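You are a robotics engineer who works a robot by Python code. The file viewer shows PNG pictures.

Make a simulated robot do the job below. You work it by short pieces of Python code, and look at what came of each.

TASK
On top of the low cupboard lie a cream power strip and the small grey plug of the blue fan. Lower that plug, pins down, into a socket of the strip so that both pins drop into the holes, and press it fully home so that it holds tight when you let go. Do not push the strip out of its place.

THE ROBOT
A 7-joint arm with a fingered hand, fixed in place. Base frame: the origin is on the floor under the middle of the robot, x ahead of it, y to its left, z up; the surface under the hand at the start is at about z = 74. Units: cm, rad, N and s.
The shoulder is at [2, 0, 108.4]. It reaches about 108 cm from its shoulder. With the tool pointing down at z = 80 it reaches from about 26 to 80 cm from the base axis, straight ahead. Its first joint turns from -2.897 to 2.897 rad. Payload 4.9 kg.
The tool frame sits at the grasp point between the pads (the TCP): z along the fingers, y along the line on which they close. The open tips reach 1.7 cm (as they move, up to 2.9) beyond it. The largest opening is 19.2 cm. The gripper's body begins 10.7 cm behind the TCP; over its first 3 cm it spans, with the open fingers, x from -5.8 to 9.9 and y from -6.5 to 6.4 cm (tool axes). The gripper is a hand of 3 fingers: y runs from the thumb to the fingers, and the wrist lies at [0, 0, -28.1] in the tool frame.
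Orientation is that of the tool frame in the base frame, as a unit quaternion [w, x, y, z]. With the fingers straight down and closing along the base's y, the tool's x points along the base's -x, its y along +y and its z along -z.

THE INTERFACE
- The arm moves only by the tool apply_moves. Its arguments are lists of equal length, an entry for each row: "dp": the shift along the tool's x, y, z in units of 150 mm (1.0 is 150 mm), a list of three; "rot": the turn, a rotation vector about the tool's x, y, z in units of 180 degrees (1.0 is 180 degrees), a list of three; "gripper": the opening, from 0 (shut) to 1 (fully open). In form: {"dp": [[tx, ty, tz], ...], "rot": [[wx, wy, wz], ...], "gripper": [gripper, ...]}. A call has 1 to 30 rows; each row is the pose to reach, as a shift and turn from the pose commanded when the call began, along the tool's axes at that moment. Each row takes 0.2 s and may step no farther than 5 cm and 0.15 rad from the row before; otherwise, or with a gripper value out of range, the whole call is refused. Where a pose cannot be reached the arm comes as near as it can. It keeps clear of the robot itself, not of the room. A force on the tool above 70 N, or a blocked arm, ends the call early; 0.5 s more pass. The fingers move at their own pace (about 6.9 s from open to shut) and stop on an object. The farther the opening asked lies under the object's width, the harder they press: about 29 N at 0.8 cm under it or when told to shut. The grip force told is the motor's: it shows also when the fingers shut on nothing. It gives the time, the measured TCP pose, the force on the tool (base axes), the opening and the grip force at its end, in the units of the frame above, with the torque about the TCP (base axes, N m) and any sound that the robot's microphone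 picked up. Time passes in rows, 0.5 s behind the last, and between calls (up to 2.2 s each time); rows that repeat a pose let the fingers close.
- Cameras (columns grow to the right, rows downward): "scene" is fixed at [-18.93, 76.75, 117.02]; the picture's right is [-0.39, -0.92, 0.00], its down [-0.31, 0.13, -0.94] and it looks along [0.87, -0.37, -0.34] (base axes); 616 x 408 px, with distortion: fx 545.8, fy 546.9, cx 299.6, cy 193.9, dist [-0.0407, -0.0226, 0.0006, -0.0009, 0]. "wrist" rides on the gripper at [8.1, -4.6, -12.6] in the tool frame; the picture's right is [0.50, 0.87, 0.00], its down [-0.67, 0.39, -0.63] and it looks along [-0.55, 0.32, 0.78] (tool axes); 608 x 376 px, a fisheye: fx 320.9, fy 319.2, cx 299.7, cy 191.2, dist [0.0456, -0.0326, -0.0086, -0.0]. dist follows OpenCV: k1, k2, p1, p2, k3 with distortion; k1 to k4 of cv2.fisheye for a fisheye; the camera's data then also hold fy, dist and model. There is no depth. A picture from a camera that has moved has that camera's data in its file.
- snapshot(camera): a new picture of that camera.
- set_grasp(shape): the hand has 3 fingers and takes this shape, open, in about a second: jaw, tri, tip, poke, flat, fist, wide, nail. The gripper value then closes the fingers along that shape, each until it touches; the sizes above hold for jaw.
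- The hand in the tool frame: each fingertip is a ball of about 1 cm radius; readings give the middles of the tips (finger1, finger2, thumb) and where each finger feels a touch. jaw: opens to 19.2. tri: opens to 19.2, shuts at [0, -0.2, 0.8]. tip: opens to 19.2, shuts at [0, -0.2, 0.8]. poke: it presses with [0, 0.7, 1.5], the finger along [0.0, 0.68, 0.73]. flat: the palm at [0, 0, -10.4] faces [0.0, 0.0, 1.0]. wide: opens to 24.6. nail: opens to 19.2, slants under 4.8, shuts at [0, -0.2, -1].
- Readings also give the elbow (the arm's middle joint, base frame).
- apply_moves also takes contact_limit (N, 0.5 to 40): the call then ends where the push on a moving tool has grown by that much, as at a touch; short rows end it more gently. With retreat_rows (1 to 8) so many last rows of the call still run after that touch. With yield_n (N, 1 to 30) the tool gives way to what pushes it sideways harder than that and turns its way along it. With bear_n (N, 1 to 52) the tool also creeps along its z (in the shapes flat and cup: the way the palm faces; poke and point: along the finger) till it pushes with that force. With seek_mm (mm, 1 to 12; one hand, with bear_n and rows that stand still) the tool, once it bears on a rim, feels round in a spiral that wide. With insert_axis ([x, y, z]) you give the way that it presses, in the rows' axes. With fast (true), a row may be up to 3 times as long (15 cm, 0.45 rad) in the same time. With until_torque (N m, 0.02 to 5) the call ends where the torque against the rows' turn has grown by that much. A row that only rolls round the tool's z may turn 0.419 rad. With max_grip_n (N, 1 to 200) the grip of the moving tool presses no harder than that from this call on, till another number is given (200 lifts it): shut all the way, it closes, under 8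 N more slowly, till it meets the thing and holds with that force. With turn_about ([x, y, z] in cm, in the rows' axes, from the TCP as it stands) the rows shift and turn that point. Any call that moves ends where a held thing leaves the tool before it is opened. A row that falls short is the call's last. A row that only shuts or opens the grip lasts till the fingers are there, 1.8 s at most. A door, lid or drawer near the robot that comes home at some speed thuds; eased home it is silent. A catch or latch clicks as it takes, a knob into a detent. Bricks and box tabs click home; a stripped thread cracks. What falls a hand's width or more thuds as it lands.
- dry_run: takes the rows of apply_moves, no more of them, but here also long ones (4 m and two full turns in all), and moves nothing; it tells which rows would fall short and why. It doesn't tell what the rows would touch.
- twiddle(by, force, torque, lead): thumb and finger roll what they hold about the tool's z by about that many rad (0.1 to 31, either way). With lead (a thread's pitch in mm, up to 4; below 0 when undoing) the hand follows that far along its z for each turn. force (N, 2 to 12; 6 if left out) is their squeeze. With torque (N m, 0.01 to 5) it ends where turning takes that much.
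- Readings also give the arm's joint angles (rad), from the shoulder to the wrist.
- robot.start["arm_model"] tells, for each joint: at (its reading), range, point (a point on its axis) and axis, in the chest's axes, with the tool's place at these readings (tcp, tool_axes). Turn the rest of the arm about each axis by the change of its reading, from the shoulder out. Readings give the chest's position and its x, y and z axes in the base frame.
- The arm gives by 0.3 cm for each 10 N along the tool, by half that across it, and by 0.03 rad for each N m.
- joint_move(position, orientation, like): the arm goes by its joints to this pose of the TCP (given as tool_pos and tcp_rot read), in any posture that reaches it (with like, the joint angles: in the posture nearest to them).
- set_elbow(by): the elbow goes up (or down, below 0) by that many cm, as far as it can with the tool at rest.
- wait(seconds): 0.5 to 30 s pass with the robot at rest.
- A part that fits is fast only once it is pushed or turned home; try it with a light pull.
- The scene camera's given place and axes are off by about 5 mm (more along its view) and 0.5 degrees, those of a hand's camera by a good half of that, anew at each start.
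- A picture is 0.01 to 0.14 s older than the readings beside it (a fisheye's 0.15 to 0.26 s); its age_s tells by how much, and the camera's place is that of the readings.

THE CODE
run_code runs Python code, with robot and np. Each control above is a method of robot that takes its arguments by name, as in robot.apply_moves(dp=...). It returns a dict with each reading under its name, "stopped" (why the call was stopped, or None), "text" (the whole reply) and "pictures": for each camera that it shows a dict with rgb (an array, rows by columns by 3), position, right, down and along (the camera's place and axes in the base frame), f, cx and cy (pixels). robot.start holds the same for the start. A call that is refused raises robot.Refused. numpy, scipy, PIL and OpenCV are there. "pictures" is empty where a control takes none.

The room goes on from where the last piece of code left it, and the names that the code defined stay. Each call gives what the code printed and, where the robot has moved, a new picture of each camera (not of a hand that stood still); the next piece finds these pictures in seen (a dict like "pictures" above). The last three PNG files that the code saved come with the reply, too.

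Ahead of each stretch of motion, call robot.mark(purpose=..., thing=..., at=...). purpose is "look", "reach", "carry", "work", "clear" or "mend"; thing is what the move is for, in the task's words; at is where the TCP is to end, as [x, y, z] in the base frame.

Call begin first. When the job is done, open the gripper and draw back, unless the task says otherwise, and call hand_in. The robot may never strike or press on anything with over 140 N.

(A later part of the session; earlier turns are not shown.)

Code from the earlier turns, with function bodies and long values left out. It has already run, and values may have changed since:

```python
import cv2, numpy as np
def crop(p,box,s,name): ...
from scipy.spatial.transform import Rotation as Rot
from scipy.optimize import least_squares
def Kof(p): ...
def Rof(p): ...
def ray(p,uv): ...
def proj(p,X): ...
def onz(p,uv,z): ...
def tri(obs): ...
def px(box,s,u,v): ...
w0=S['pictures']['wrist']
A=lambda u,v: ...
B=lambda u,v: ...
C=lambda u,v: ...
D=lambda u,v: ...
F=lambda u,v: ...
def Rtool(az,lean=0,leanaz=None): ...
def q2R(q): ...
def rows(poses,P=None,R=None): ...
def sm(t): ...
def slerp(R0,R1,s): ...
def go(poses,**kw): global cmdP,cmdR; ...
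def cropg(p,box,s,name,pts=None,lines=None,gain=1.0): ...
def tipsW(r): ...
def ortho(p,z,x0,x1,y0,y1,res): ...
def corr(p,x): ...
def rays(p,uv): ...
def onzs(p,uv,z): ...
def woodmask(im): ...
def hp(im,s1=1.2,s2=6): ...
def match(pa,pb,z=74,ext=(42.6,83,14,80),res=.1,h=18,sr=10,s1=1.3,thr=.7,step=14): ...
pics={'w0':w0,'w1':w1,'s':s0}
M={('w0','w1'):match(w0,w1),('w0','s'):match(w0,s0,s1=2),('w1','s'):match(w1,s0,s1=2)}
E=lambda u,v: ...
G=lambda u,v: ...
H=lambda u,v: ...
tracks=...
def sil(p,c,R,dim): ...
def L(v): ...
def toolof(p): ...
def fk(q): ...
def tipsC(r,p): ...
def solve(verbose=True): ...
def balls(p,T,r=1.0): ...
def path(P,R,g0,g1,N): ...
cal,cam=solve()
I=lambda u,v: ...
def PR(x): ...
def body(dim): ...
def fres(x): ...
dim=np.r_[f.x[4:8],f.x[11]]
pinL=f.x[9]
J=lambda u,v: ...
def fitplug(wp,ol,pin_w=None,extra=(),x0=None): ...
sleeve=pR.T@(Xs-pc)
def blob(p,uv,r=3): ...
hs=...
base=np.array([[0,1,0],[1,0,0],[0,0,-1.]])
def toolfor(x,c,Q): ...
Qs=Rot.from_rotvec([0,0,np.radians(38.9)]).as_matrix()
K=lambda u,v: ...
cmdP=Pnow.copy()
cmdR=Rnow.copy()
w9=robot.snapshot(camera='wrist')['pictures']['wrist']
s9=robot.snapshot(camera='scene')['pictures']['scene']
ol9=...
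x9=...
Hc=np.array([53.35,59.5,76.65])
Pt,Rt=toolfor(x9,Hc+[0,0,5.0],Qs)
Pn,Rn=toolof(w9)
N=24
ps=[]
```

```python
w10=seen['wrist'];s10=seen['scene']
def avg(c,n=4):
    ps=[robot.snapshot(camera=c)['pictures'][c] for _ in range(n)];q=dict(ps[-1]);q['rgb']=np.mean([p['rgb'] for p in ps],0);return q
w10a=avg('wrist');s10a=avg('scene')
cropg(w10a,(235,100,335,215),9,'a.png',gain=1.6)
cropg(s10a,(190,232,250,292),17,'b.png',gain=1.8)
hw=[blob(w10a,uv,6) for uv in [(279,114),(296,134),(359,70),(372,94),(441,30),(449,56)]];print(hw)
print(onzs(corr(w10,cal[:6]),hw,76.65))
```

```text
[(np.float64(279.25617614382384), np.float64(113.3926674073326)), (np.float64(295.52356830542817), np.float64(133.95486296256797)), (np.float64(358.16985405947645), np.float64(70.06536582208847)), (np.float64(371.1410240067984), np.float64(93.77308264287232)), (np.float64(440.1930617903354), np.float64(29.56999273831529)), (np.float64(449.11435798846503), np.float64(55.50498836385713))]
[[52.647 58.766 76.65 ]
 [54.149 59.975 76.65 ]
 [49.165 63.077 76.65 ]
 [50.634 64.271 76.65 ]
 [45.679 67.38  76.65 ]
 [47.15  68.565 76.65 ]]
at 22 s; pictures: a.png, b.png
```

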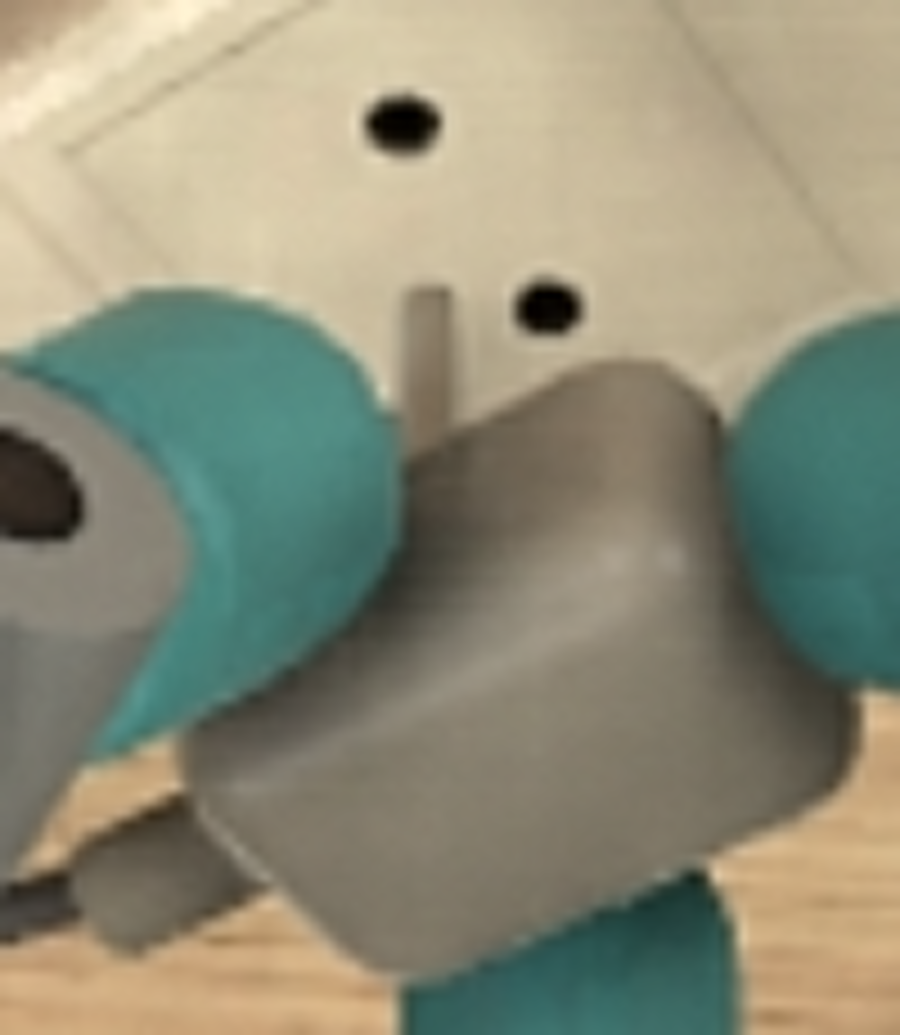

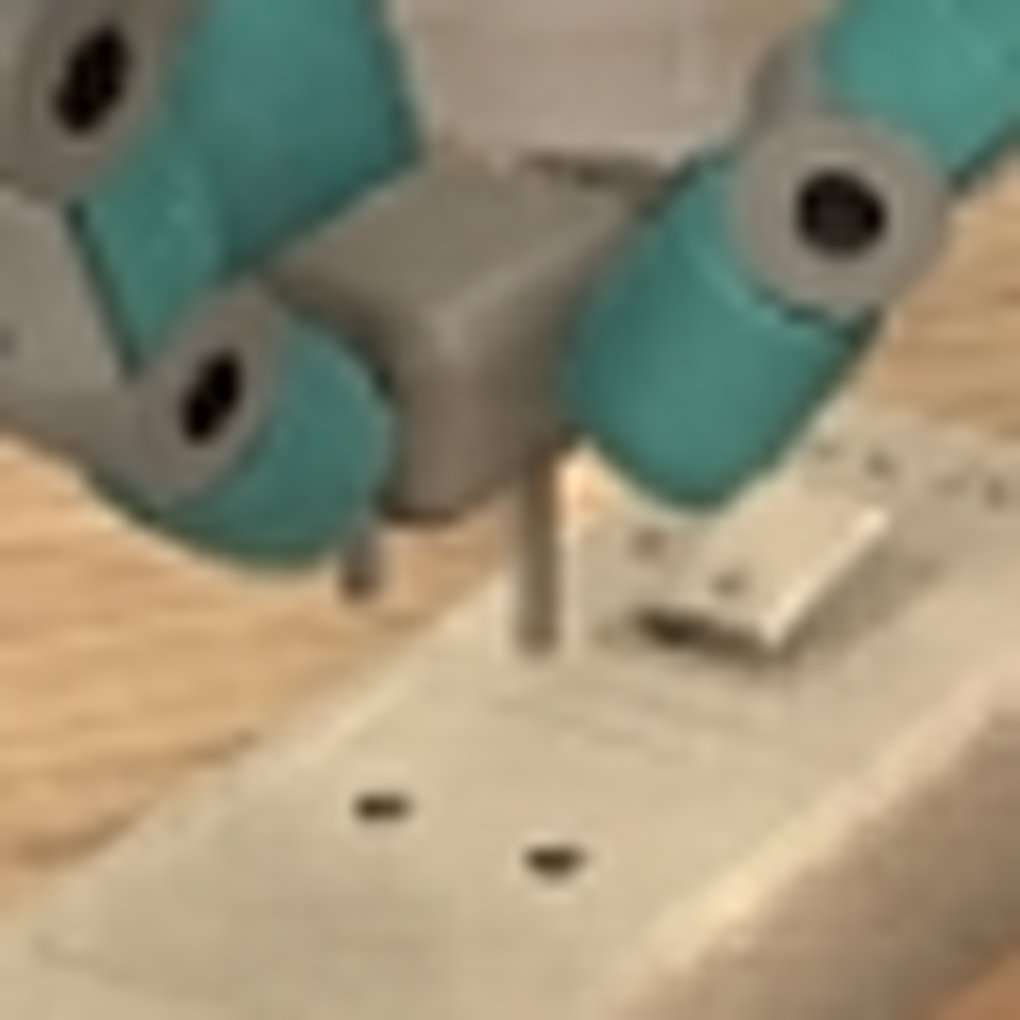

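```python
pics['w10']=w10
M[('w10','s')]=match(w10,s10,s1=2);M[('w0','w10')]=match(w0,w10)
U=lambda u,v:px((235,100),9,u,v);V=lambda u,v:px((190,232),17,u,v)
tracks+= [[('s',a),('w10',b)] for a,b in zip(hs,hw)]
cal,cam=solve()
wc=cam['w10']
H3=np.array([tri([(cam['s'],a),(wc,b)])[0] for a,b in zip(hs,hw)]);zs=H3[:,2].mean();H3=onzs(wc,hw,zs);print('zs',zs,H3)
for i in(0,2,4): d=H3[i+1]-H3[i];print(np.linalg.norm(d),np.degrees(np.arctan2(d[1],d[0])))
d=H3[4]+H3[5]-H3[0]-H3[1];azS=np.degrees(np.arctan2(d[1],d[0]))-90;print(np.linalg.norm(d)/4,azS)
pn,e=tri([(cam['s'],V(537,650)),(wc,U(429,299))]);print('near pin',pn,e,pn-H3[0])
pf=onz(cam['s'],V(359,595),pn[2]);print('far pin',pf,pf-H3[1])
ol10=[U(*u) for u in [(420,462),(480,424),(570,372),(620,357),(670,368),(718,410),(862,720),(857,765),(825,800),(770,830),(700,865),(620,900),(520,945),(460,970),(410,980),(360,958),(300,905),(190,790),(177,745)]]
x10,c10,Q10=fitplug(cam['w10n'],ol10,U(429,299),extra=[('s',np.array([-.95,0,-pinL]),V(537,650)),('s',np.array([.95,0,-pinL]),V(359,595)),('w',sleeve,U(85,907))],x0=x9)
print(toolof(cam['w10n'])[0],cmdP,np.degrees(Rot.from_matrix(cmdR@toolof(cam['w10n'])[1].T).as_rotvec()))
vl=lambda p,X:[tuple(proj(p,[h,h+[0,0,4]])) for h in X]
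cropg(w10a,(235,100,335,215),9,'a.png',gain=1.6,lines=L(sil(wc,c10,Q10,dim)[0])+vl(wc,H3[:2]))
cropg(s10a,(190,232,250,292),17,'b.png',gain=1.8,lines=L(sil(cam['s'],c10,Q10,dim)[0])+vl(cam['s'],H3[:2]))
```

```text
wrist [ 0.132 -0.257 -0.165] [ 0.1    0.02  -0.008] sd [0.037 0.139 0.151] [0.048 0.079 0.084]
scene [-0.155 -0.062  0.053] [-0.215  0.088 -0.194] sd [0.183 0.188 0.169]
z 73.96485660537586 0.2041057518584216 med res 0.1771764059811609 [ 0.108 -0.198  0.641 -0.025 -0.099]
(array([63.896, 34.697, 73.848]), [0.04, 0.03, 0.05])
(array([52.712, 58.777, 76.644]), [0.01, 0.01])
(array([64.098, 31.376, 76.766]), [0.11, 0.12, 0.07])
(array([68.389, 40.484, 91.063]), [0.01, 0.01])
(array([67.668, 39.309, 87.149]), [0.01, 0.01])
(array([52.731, 58.785, 76.623]), [0.0, 0.0])
(array([54.191, 59.981, 76.685]), [0.0, 0.0])
(array([49.216, 63.094, 76.676]), [0.0, 0.0])
(array([50.692, 64.292, 76.668]), [0.0, 0.0])
(array([45.727, 67.389, 76.671]), [0.01, 0.01])
(array([47.203, 68.578, 76.686]), [0.0, 0.0])
zs 76.66791801667488 [[52.7   58.777 76.668]
 [54.204 59.985 76.668]
 [49.219 63.095 76.668]
 [50.689 64.288 76.668]
 [45.735 67.403 76.668]
 [47.207 68.587 76.668]]
1.9286446856389492 38.78341004815746
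1.8935152426052253 39.045237269243366
1.8896093338760502 38.785165080649115
5.543824783608192 39.022965762098266
near pin [52.7   58.891 78.774] [0.03, 0.03] [-0.     0.114  2.106]
far pin [54.29  60.053 78.774] [0.086 0.068 2.106]
in tool [-0.419 -0.054  0.983] [ 5.973  1.917 29.009] rms 0.5019318708104303 sd [0.016 0.01  0.023 0.005 0.006 0.005]
world c [53.393 59.428 81.635] pin az 38.05848688487444 up [-0.013 -0.017  1.   ] pins [52.681 58.89  78.845] [54.177 60.061 78.884]
[52.929 59.564 82.59 ] [52.969 59.625 82.613] [-0.289 -0.07   0.004]
at 22 s; pictures: a.png, b.png
```

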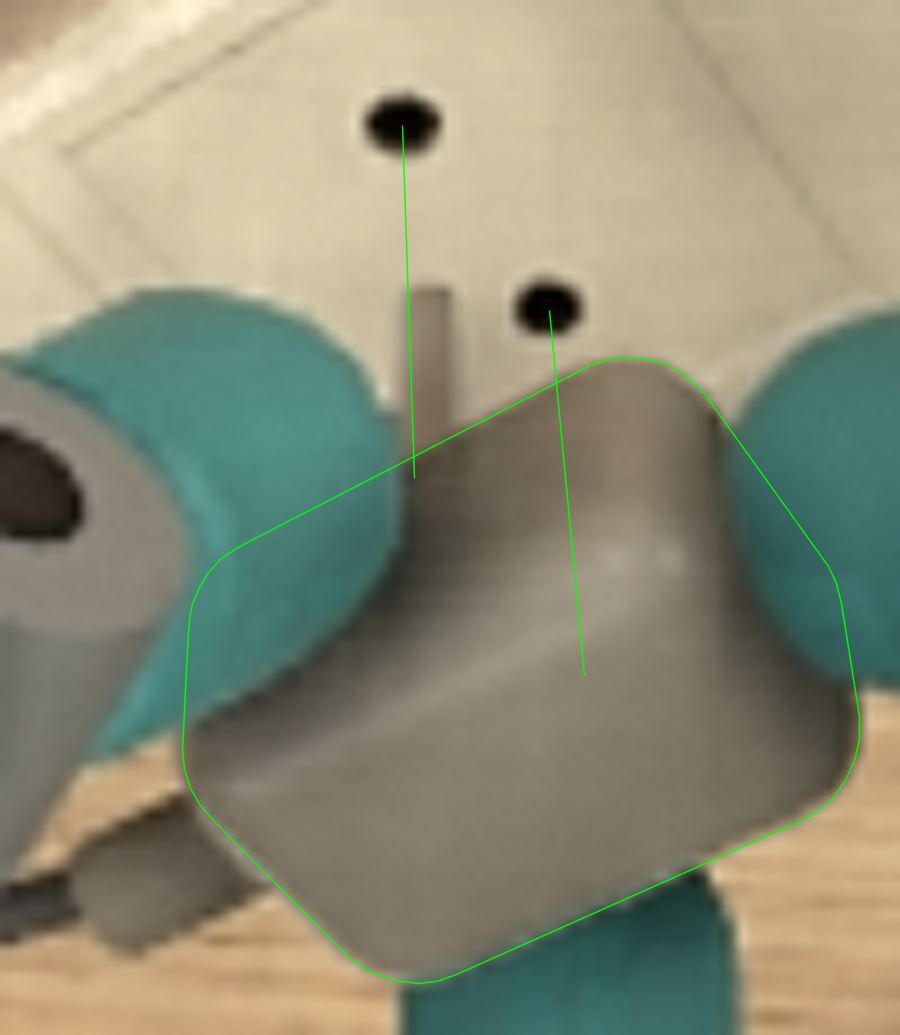

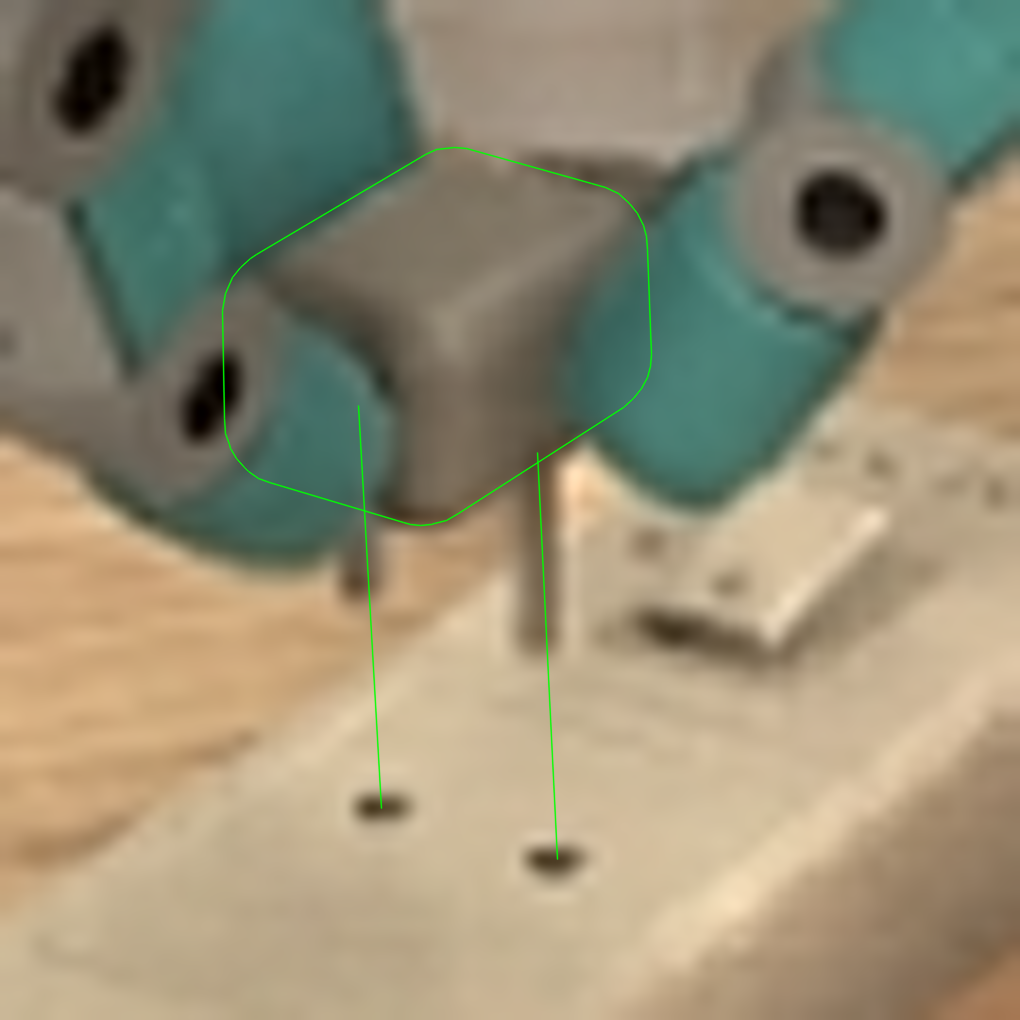

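```python
Qs=Rot.from_rotvec([0,0,np.radians(39.0)]).as_matrix()
dR=Qs@Q10.T; tipc=c10+Q10@[0,0,-pinL]; Hc=(H3[0]+H3[1])/2
Pt=Hc+[0,0,.35]+dR@(cmdP-tipc);Rt=dR@cmdR
print(Pt-cmdP)
robot.mark(purpose='carry',thing='small grey plug',at=Pt.tolist())
r11=go(path(Pt,Rt,0,0,5))
w11=avg('wrist');s11=avg('scene')
cropg(w11,(255,105,325,175),14,'a.png',gain=1.5)
cropg(s11,(190,240,250,300),17,'b.png',gain=1.8)
```

```text
[ 0.069 -0.036 -1.844]
t: 23.1
tool_pos: [53.22, 59.8, 80.55]
tcp_rot: [0.039, 0.189, 0.98, 0.039]
ft_force: [0.0, 0.1, -0.9]
moment: [0.0, 0.01, 0.02]
opening: 2.66
grip_force: 14.0
shape: jaw
fingertips: [[1.79, 1.08, 0.69], [-2.11, 1.22, 0.76], [0.03, -2.16, 0.82]]
touch: [[1.18, 0.65, 0.72], [-1.8, 0.51, 0.68], [-0.3, -1.61, 0.84]]
joint angles: [-0.965, 1.082, 0.136, 0.712, -0.044, 1.11, -0.208]
elbow: [21.89, 28.52, 119.77]
joints allow a turn about the tool's z of: [3.142, -2.793]
chest position: [0.06, 0.07, 108.33]
chest axes: [[1.0, -0.0004, -0.0001], [0.0004, 1.0, -0.0001], [0.0001, 0.0001, 1.0]]
at 23 s; pictures: scene, wrist, a.png, b.png
```

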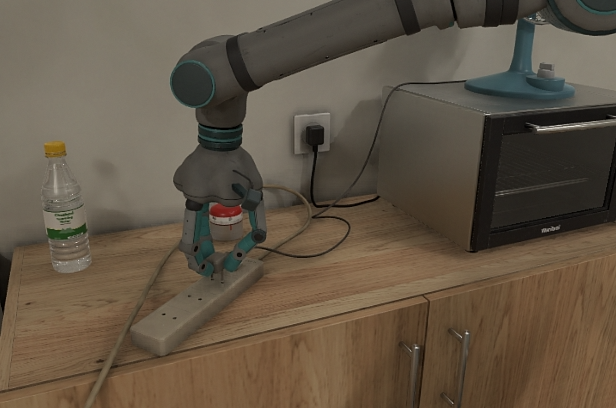

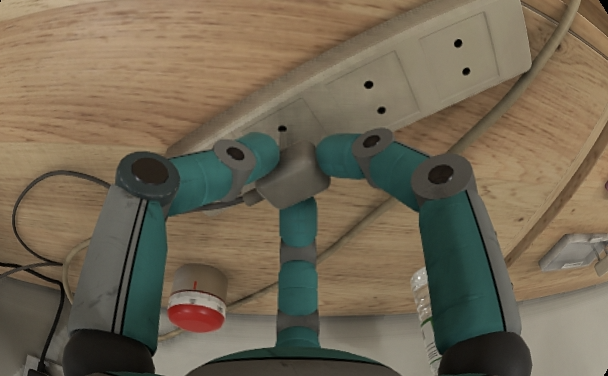

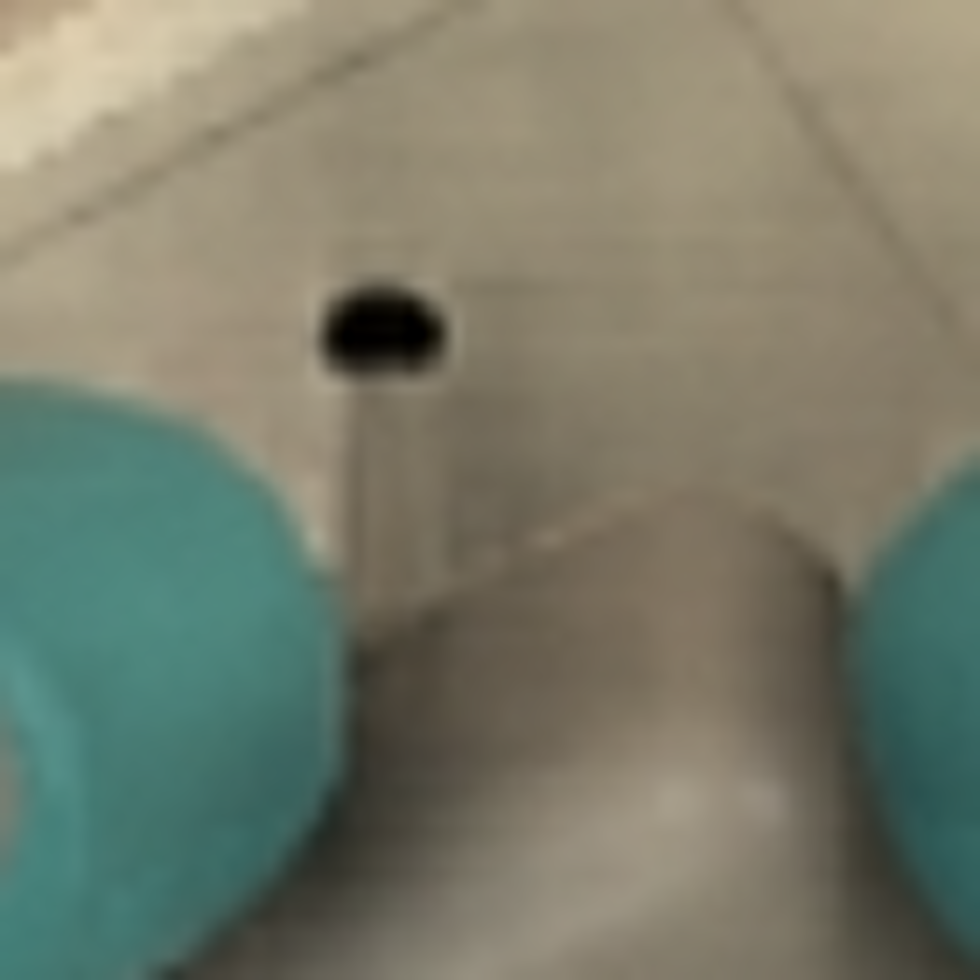

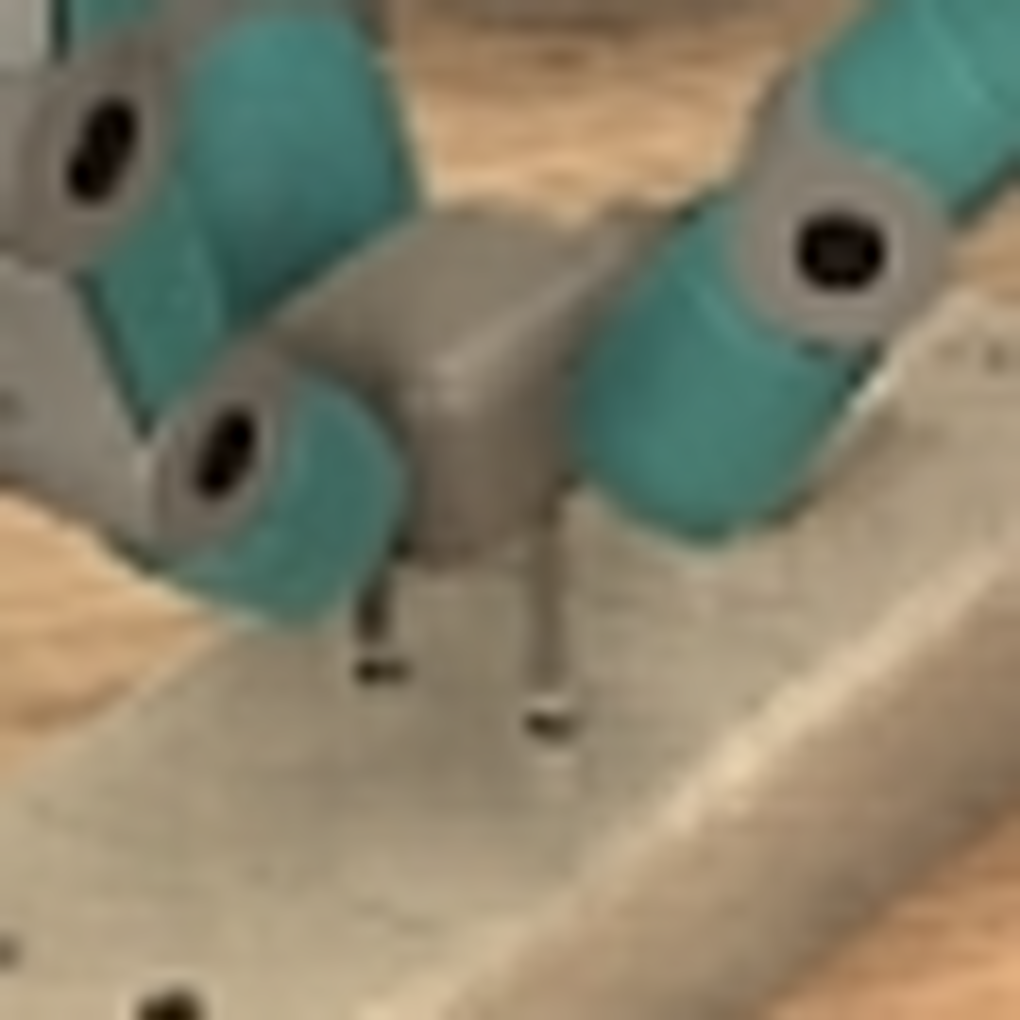

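```python
def reg(wp):
    c0=corr(wp,cal[:6]);uv=np.array([blob(wp,u,6) for u in proj(c0,H3[2:])]);uv=np.array([blob(wp,u,6) for u in uv])
    g=least_squares(lambda x:np.r_[(proj(corr(corr(wp,x),cal[:6]),H3[2:])-uv).ravel()/.15,x[:3]/.08,x[3:]/.001],np.zeros(6),x_scale='jac')
    return corr(wp,g.x)
n11=reg(w11);P,R=toolof(n11);Q=R@Rot.from_rotvec(x10[3:]).as_matrix()@base;tip=P+R@x10[:3]+Q@[0,0,-pinL]
V2=lambda u,v:px((190,240),17,u,v)
pn,e=tri([(cam['s'],V2(546,686)),(corr(n11,cal[:6]),U(429,299))])
err=((tip-Hc)+(pn-H3[0]))/2
print(tip-Hc,pn-H3[0],Q[:,2])
if np.hypot(*err[:2])<.2:
    P11=cmdP-np.r_[err[:2],0]
    ps=[(P11-[0,0,d],cmdR,0) for d in (.1,.3,.5,.75,1.0,1.25,1.5,1.75,2.0)]
    robot.mark(purpose='work',thing='small grey plug into the socket of the strip',at=ps[-1][0].tolist())
    r12=go(ps,contact_limit=6);print(r12['stopped'])
    w12=avg('wrist');s12=avg('scene')
    cropg(w12,(235,100,335,215),9,'a.png',gain=1.6)
    cropg(s12,(190,240,250,300),17,'b.png',gain=1.8)
```

```text
[0.046 0.018 0.353] [0.062 0.057 0.343] [-0.004  0.001  1.   ]
t: 24.8
tool_pos: [53.14, 59.5, 80.25]
tcp_rot: [0.039, 0.189, 0.98, 0.039]
ft_force: [0.5, -0.1, 0.2]
moment: [0.02, 0.03, -0.01]
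opening: 2.63
grip_force: 19.5
shape: jaw
fingertips: [[1.77, 1.09, 0.67], [-2.11, 1.22, 0.76], [0.0, -2.07, 0.79]]
touch: [[1.14, 0.7, 0.69], [-1.73, 0.55, 0.62], [-0.27, -1.58, 0.79]]
joint angles: [-0.965, 1.08, 0.141, 0.717, -0.044, 1.103, -0.208]
elbow: [21.89, 28.52, 119.77]
joints allow a turn about the tool's z of: [3.142, -2.793]
chest position: [0.06, 0.07, 108.33]
chest axes: [[1.0, -0.0004, -0.0001], [0.0004, 1.0, -0.0001], [0.0001, 0.0001, 1.0]]
stopped in row 6: the force on the tool changed by as much as was asked; the commanded pose now lies on the row's line, as far along as the tool got
stopped in row 6: the force on the tool changed by as much as was asked; the commanded pose now lies on the row's line, as far along as the tool got
at 25 s; pictures: scene, wrist, a.png, b.png
```

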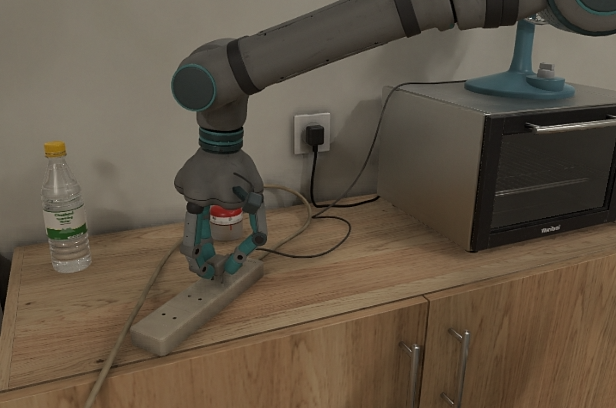

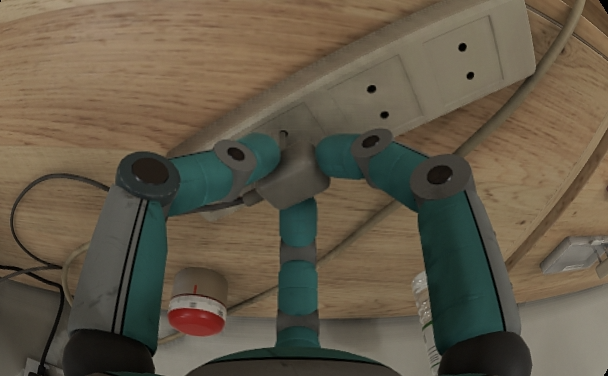

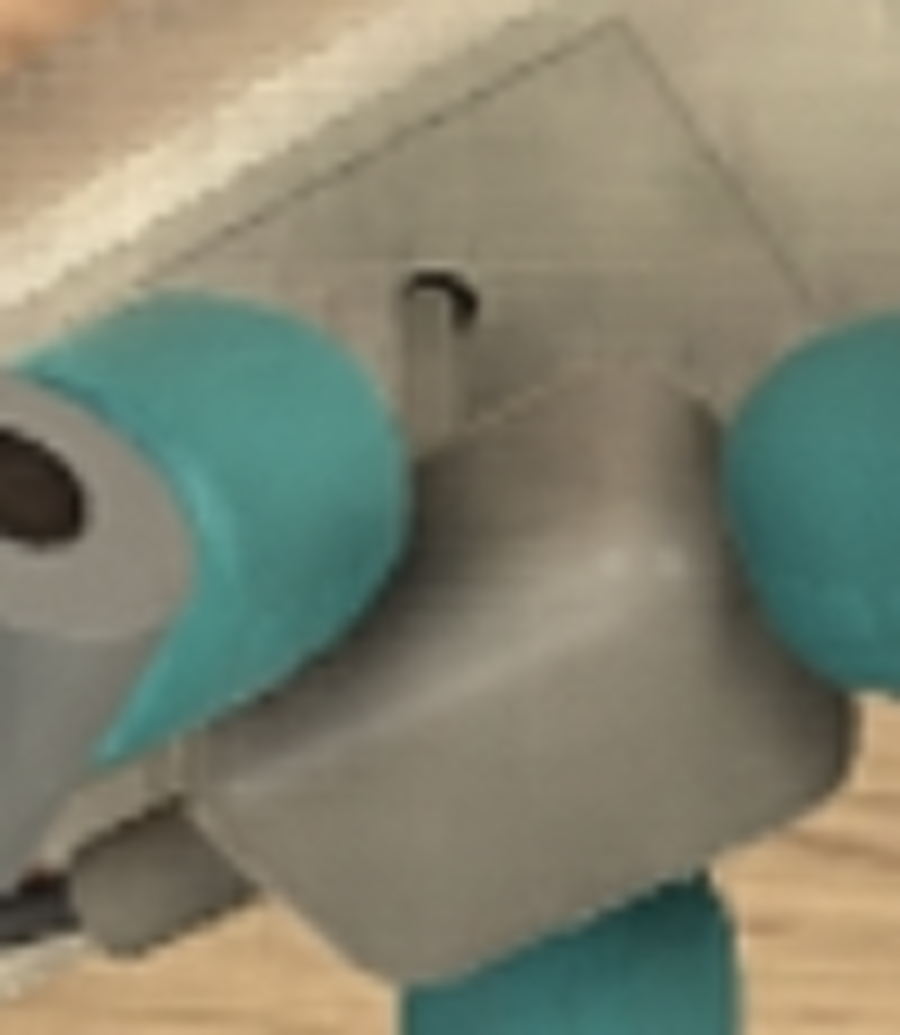

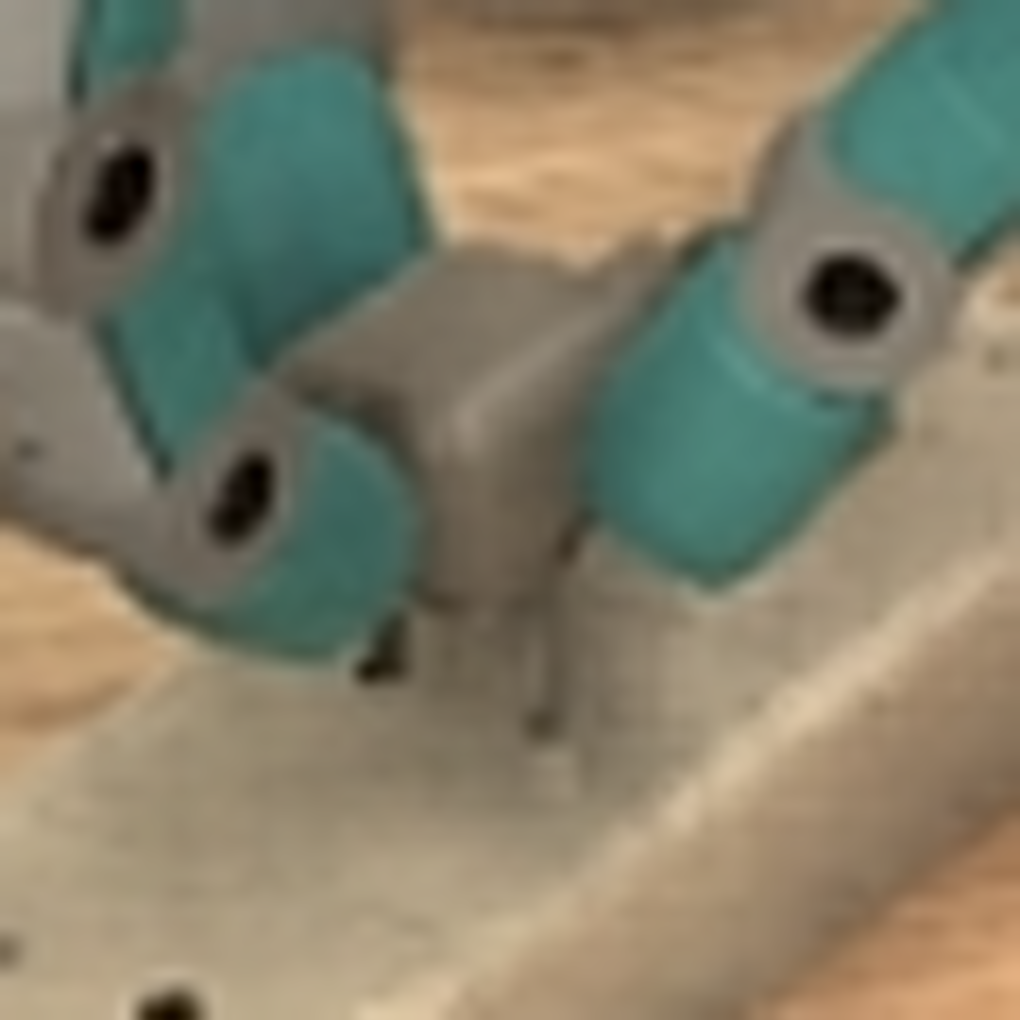

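```python
n12=reg(w12);P12,_=toolof(n12);print(P12-toolof(n11)[0])
cmdP=P11+[0,0,P12[2]-toolof(n11)[0][2]]
robot.mark(purpose='work',thing='small grey plug into the socket of the strip',at=(cmdP+[0,0,-1.8]).tolist())
r13=go([(cmdP+[-.03,.06,.02],cmdR,0)])
r14=go([(cmdP,cmdR,0)]*4,bear_n=18,seek_mm=2,insert_axis=(cmdR.T@[0,0,-1]).tolist())
w14=avg('wrist');s14=avg('scene')
cropg(w14,(235,100,335,215),9,'a.png',gain=1.6)
cropg(s14,(190,240,250,300),17,'b.png',gain=1.8)
```

```text
[-0.057 -0.091 -0.368]
t: 25.5
tool_pos: [52.93, 59.53, 80.39]
tcp_rot: [0.039, 0.189, 0.98, 0.039]
ft_force: [0.2, 0.6, -0.6]
moment: [0.01, 0.04, 0.0]
opening: 2.63
grip_force: 20.4
shape: jaw
fingertips: [[1.77, 1.09, 0.67], [-2.11, 1.22, 0.76], [0.0, -2.07, 0.79]]
touch: [[1.19, 0.7, 0.7], [-1.83, 0.66, 0.65], [-0.37, -1.61, 0.81]]
joint angles: [-0.965, 1.079, 0.141, 0.719, -0.045, 1.101, -0.206]
elbow: [21.51, 28.19, 119.54]
joints allow a turn about the tool's z of: [3.142, -2.793]
chest position: [0.06, 0.07, 108.33]
chest axes: [[1.0, -0.0004, -0.0001], [0.0004, 1.0, -0.0001], [0.0001, 0.0001, 1.0]]
t: 29.8
tool_pos: [52.85, 59.76, 79.2]
tcp_rot: [0.048, 0.194, 0.98, 0.025]
ft_force: [0.2, -0.9, 3.2]
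mean force: [-0.29, -0.87, 5.93]
moment: [-0.03, 0.01, -0.07]
opening: 2.7
grip_force: 19.8
shape: jaw
fingertips: [[1.84, 0.96, 0.59], [-2.11, 1.22, 0.76], [0.03, -2.25, 0.74]]
touch: [[1.16, 0.64, 0.68], [-1.75, 0.56, 0.58], [-0.35, -1.55, 0.73]]
joint angles: [-0.976, 1.126, 0.129, 0.682, -0.073, 1.122, -0.176]
elbow: [21.58, 28.65, 118.19]
joints allow a turn about the tool's z of: [3.142, -2.793]
the tool went since the first touch: [-0.08, 0.1, -0.64]
chest position: [0.05, 0.07, 108.33]
chest axes: [[1.0, -0.0004, 0.0], [0.0004, 1.0, -0.0001], [0.0, 0.0001, 1.0]]
stopped in row 4: it sank and bears again, or is held from two sides; the commanded pose is now the measured one
at 30 s; pictures: scene, wrist, a.png, b.png
```

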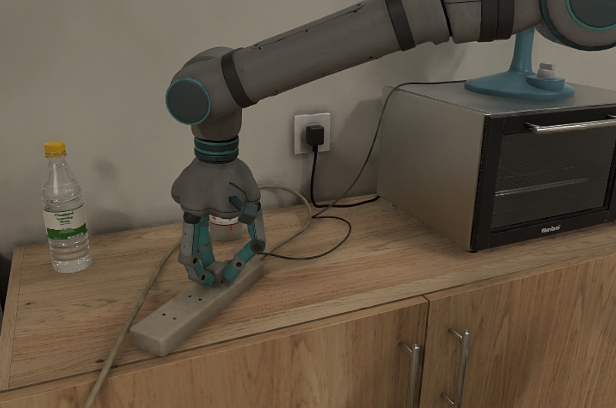

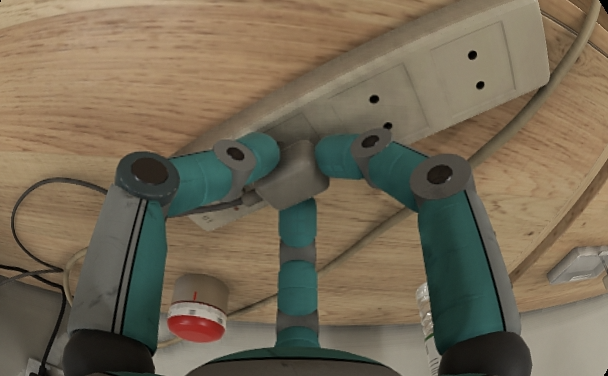

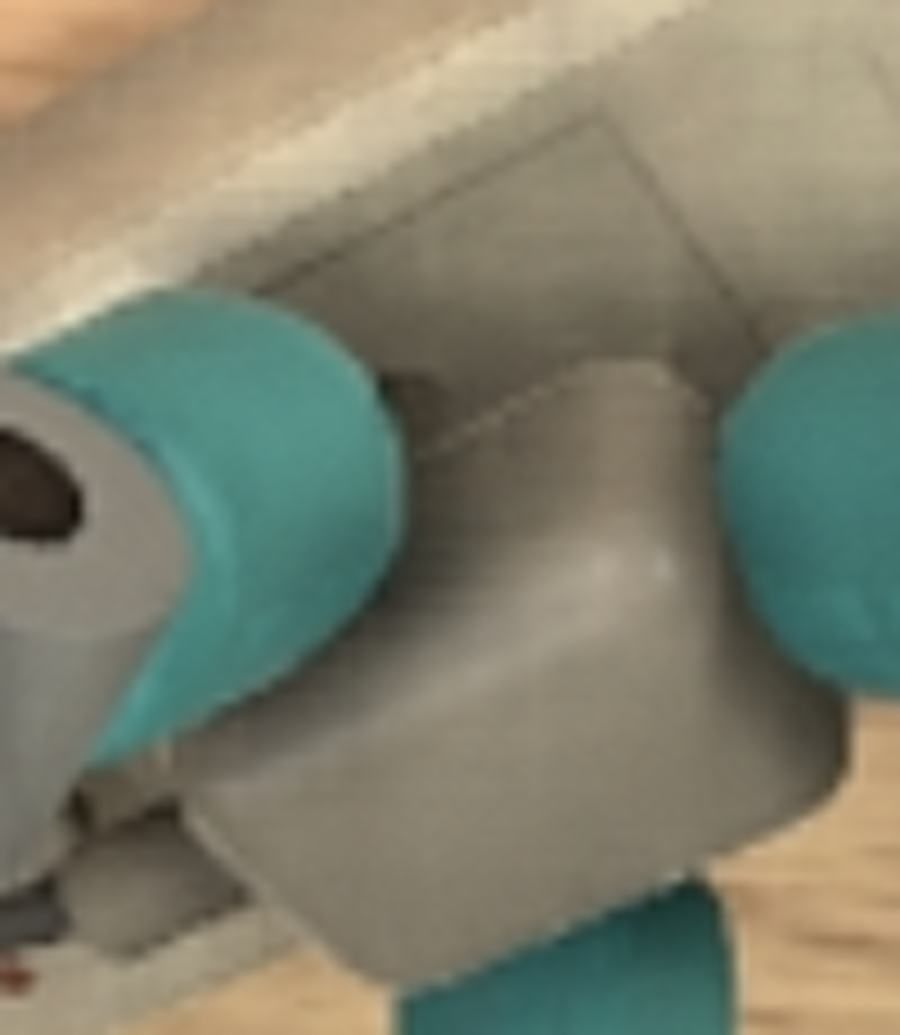

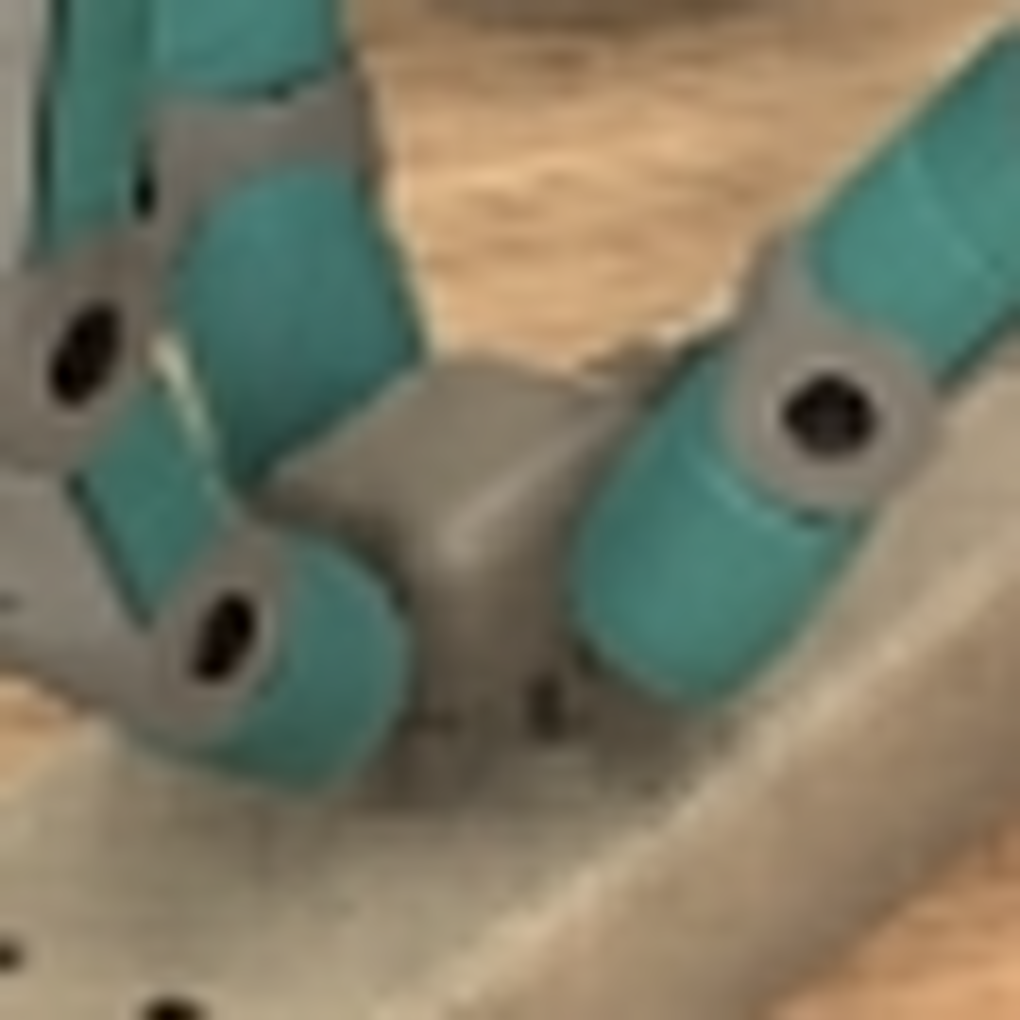

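```python
def reg(wp,idx=(2,4,5)):
    Hh=H3[list(idx)]
    c0=corr(wp,cal[:6]);uv=np.array([blob(wp,u,6) for u in proj(c0,Hh)]);uv=np.array([blob(wp,u,6) for u in uv])
    g=least_squares(lambda x:np.r_[(proj(corr(corr(wp,x),cal[:6]),Hh)-uv).ravel()/.15,x[:3]/.08,x[3:]/.001],np.zeros(6),x_scale='jac')
    return corr(wp,g.x)
n14=reg(w14);P14,R14=toolof(n14)
ol14=[U(*u) for u in [(420,458),(480,420),(570,370),(620,357),(665,370),(852,720),(848,765),(820,803),(770,833),(690,872),(620,905),(520,950),(450,980),(400,991),(350,965),(295,910),(185,800),(168,750)]]
x14,c14,Q14=fitplug(n14,ol14,None,extra=[('w',sleeve,U(75,907))],x0=x10)
Qr=R14@Rot.from_rotvec(x10[3:]).as_matrix()@base;cr=P14+R14@x10[:3]
print('rigid',cr-Hc,Qr[:,2],'fit',c14-Hc,'tool',P14,np.degrees(Rot.from_matrix(R14@cmdR.T).as_rotvec()))
print('strip shift px',np.array([blob(s14,u) for u in hs[2:]])-hs[2:])
```

```text
in tool [-0.415 -0.11   0.907] [ 5.163  0.531 29.652] rms 0.31979426820158735 sd [0.025 0.013 0.035 0.034 0.015 0.007]
world c [53.394 59.447 78.338] pin az 37.85573448112101 up [-0.04   0.034  0.999] pins [52.754 58.77  75.56 ] [54.254 59.935 75.58 ]
rigid [-0.026  0.118  1.598] [-0.013  0.031  0.999] fit [-0.059  0.065  1.67 ] tool [52.962 59.678 79.213] [-1.498 -0.659 -0.501]
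strip shift px [[ 0.016  0.251]
 [ 0.442  0.244]
 [-0.029  0.405]
 [ 0.124  0.333]]
at 30 s; pictures: none, as the robot has not moved
```

```python
Rprev=cmdR.copy();cmdP=P14.copy();cmdR=R14.copy()
piv=Hc+[0,0,-.4];dR=Rprev@cmdR.T
Pt=piv+dR@(cmdP-piv)
robot.mark(purpose='work',thing='small grey plug, pressed fully home',at=(Pt+[0,0,-.55]).tolist())
ps=path(Pt,Rprev,0,0,3)+[(Pt,Rprev,0)]*8
r15=go(ps,bear_n=32,max_grip_n=30,insert_axis=(cmdR.T@[0,0,-1]).tolist())
w15=avg('wrist');s15=avg('scene')
cropg(w15,(235,100,335,215),9,'a.png',gain=1.6)
cropg(s15,(190,240,250,300),17,'b.png',gain=1.8)
```

```text
t: 32.1
tool_pos: [52.99, 59.89, 78.68]
tcp_rot: [0.039, 0.191, 0.98, 0.039]
ft_force: [-5.2, -6.4, 30.6]
mean force: [-5.02, -6.66, 29.23]
moment: [-0.39, 0.2, 0.0]
opening: 2.82
grip_force: 29.3
shape: jaw
fingertips: [[1.73, 1.13, 0.64], [-2.04, 1.26, 0.73], [0.08, -2.06, 0.54]]
touch: [[1.16, 0.75, 0.63], [-1.74, 0.68, 0.61], [-0.05, -1.7, 1.05]]
joint angles: [-0.967, 1.122, 0.136, 0.688, -0.049, 1.094, -0.199]
elbow: [21.79, 28.47, 118.01]
joints allow a turn about the tool's z of: [3.142, -2.793]
chest position: [0.02, 0.03, 108.33]
chest axes: [[1.0, -0.0004, 0.0004], [0.0004, 1.0, 0.0004], [-0.0004, -0.0004, 1.0]]
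at 32 s; pictures: scene, wrist, a.png, b.png
```

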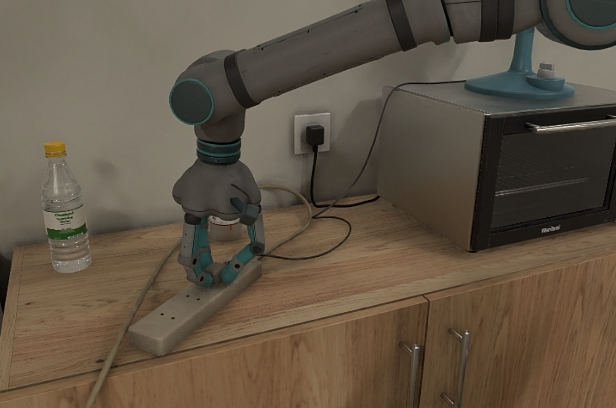

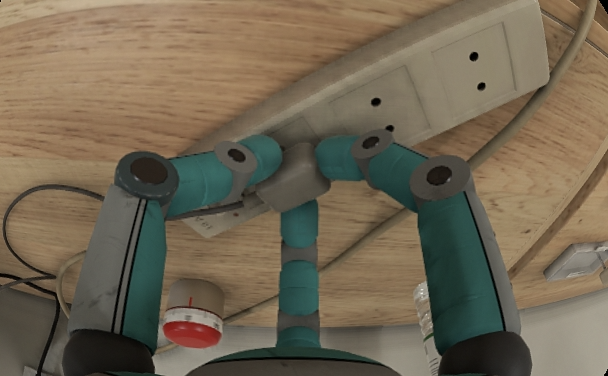

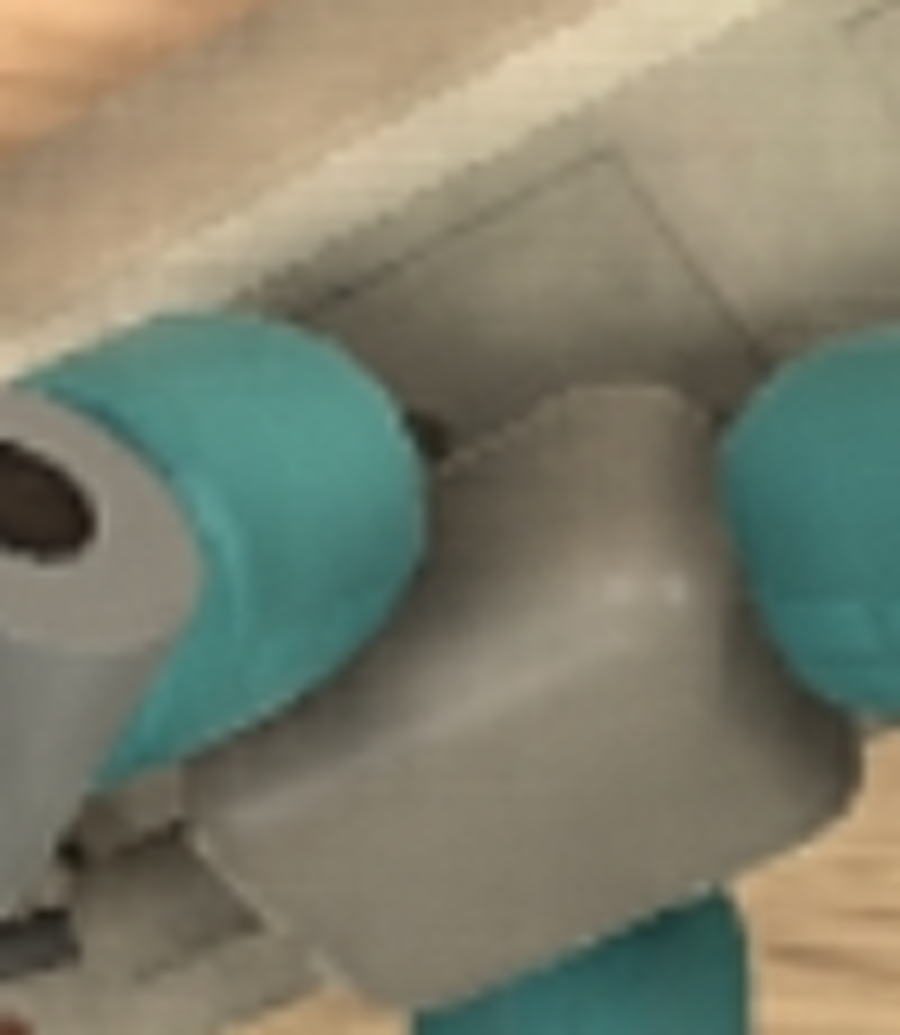

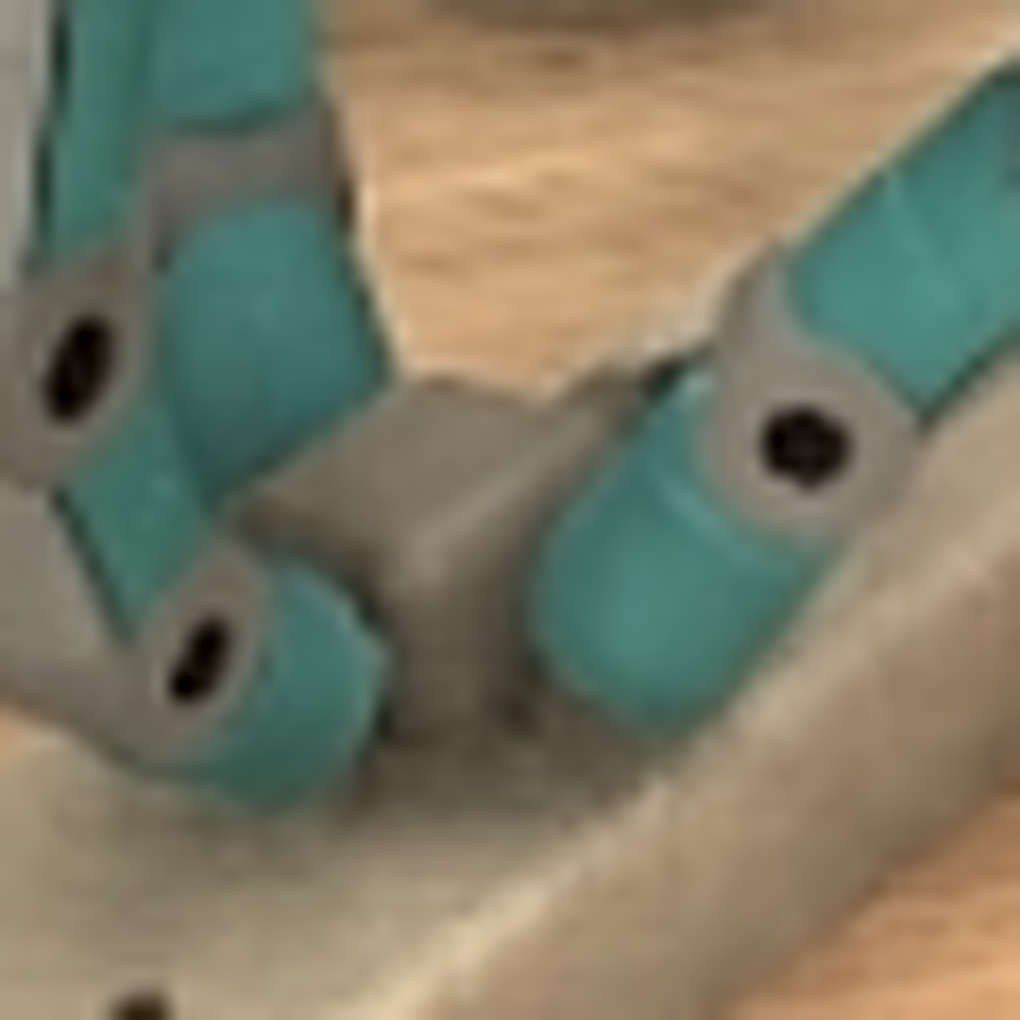

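```python
def stripnow(sp,idx=(2,3,4,5)):
    uv=[blob(sp,blob(sp,np.array(hs[i])+[-1.5,0])) for i in idx]
    return onzs(cam['s'],uv,zs)-onzs(cam['s'],[hs[i] for i in idx],zs)
s15b=avg('scene');w15b=avg('wrist')
print(stripnow(s14));print(stripnow(s15));print(stripnow(s15b))
wc=corr(w15b,cal[:6])
uv=[blob(w15b,blob(w15b,u,6),6) for u in[(376,102),(473,56),(481,86)]];Hn=onzs(wc,uv,zs);print(Hn-H3[[2,4,5]])
ol15=[U(*u) for u in [(450,465),(500,437),(570,393),(620,383),(680,395),(863,745),(858,785),(830,822),(770,855),(700,887),(620,920),(520,967),(450,998),(400,1009),(350,980),(300,935),(197,825),(183,780)]]
x15,c15,Q15=fitplug(w15b,ol15,None,extra=[('w',sleeve,U(88,932))],x0=x10)
print(toolof(w15b)[0],cmdP)
cropg(s15b,(190,240,250,300),17,'b.png',gain=1.8,lines=L(sil(cam['s'],c15,Q15,dim)[0]))
```

```text
[[-0.069  0.014  0.   ]
 [-0.092 -0.044  0.   ]
 [-0.097  0.023  0.   ]
 [-0.09  -0.001  0.   ]]
[[ 0.147  0.217  0.   ]
 [ 0.09   0.225  0.   ]
 [ 0.093  0.221 -0.   ]
 [ 0.08   0.2    0.   ]]
[[0.141 0.216 0.   ]
 [0.091 0.225 0.   ]
 [0.092 0.222 0.   ]
 [0.079 0.201 0.   ]]
[[0.062 0.269 0.   ]
 [0.077 0.231 0.   ]
 [0.055 0.236 0.   ]]
in tool [-0.506 -0.003  0.882] [ 9.289  1.141 29.601] rms 0.26530544116044213 sd [0.028 0.015 0.041 0.031 0.015 0.007]
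world c [53.655 59.773 77.887] pin az 38.106816958799826 up [0.019 0.055 0.998] pins [52.856 59.034 75.168] [54.349 60.205 75.075]
[53.107 59.913 78.732] [52.993 59.597 79.225]
at 32 s; pictures: b.png
```

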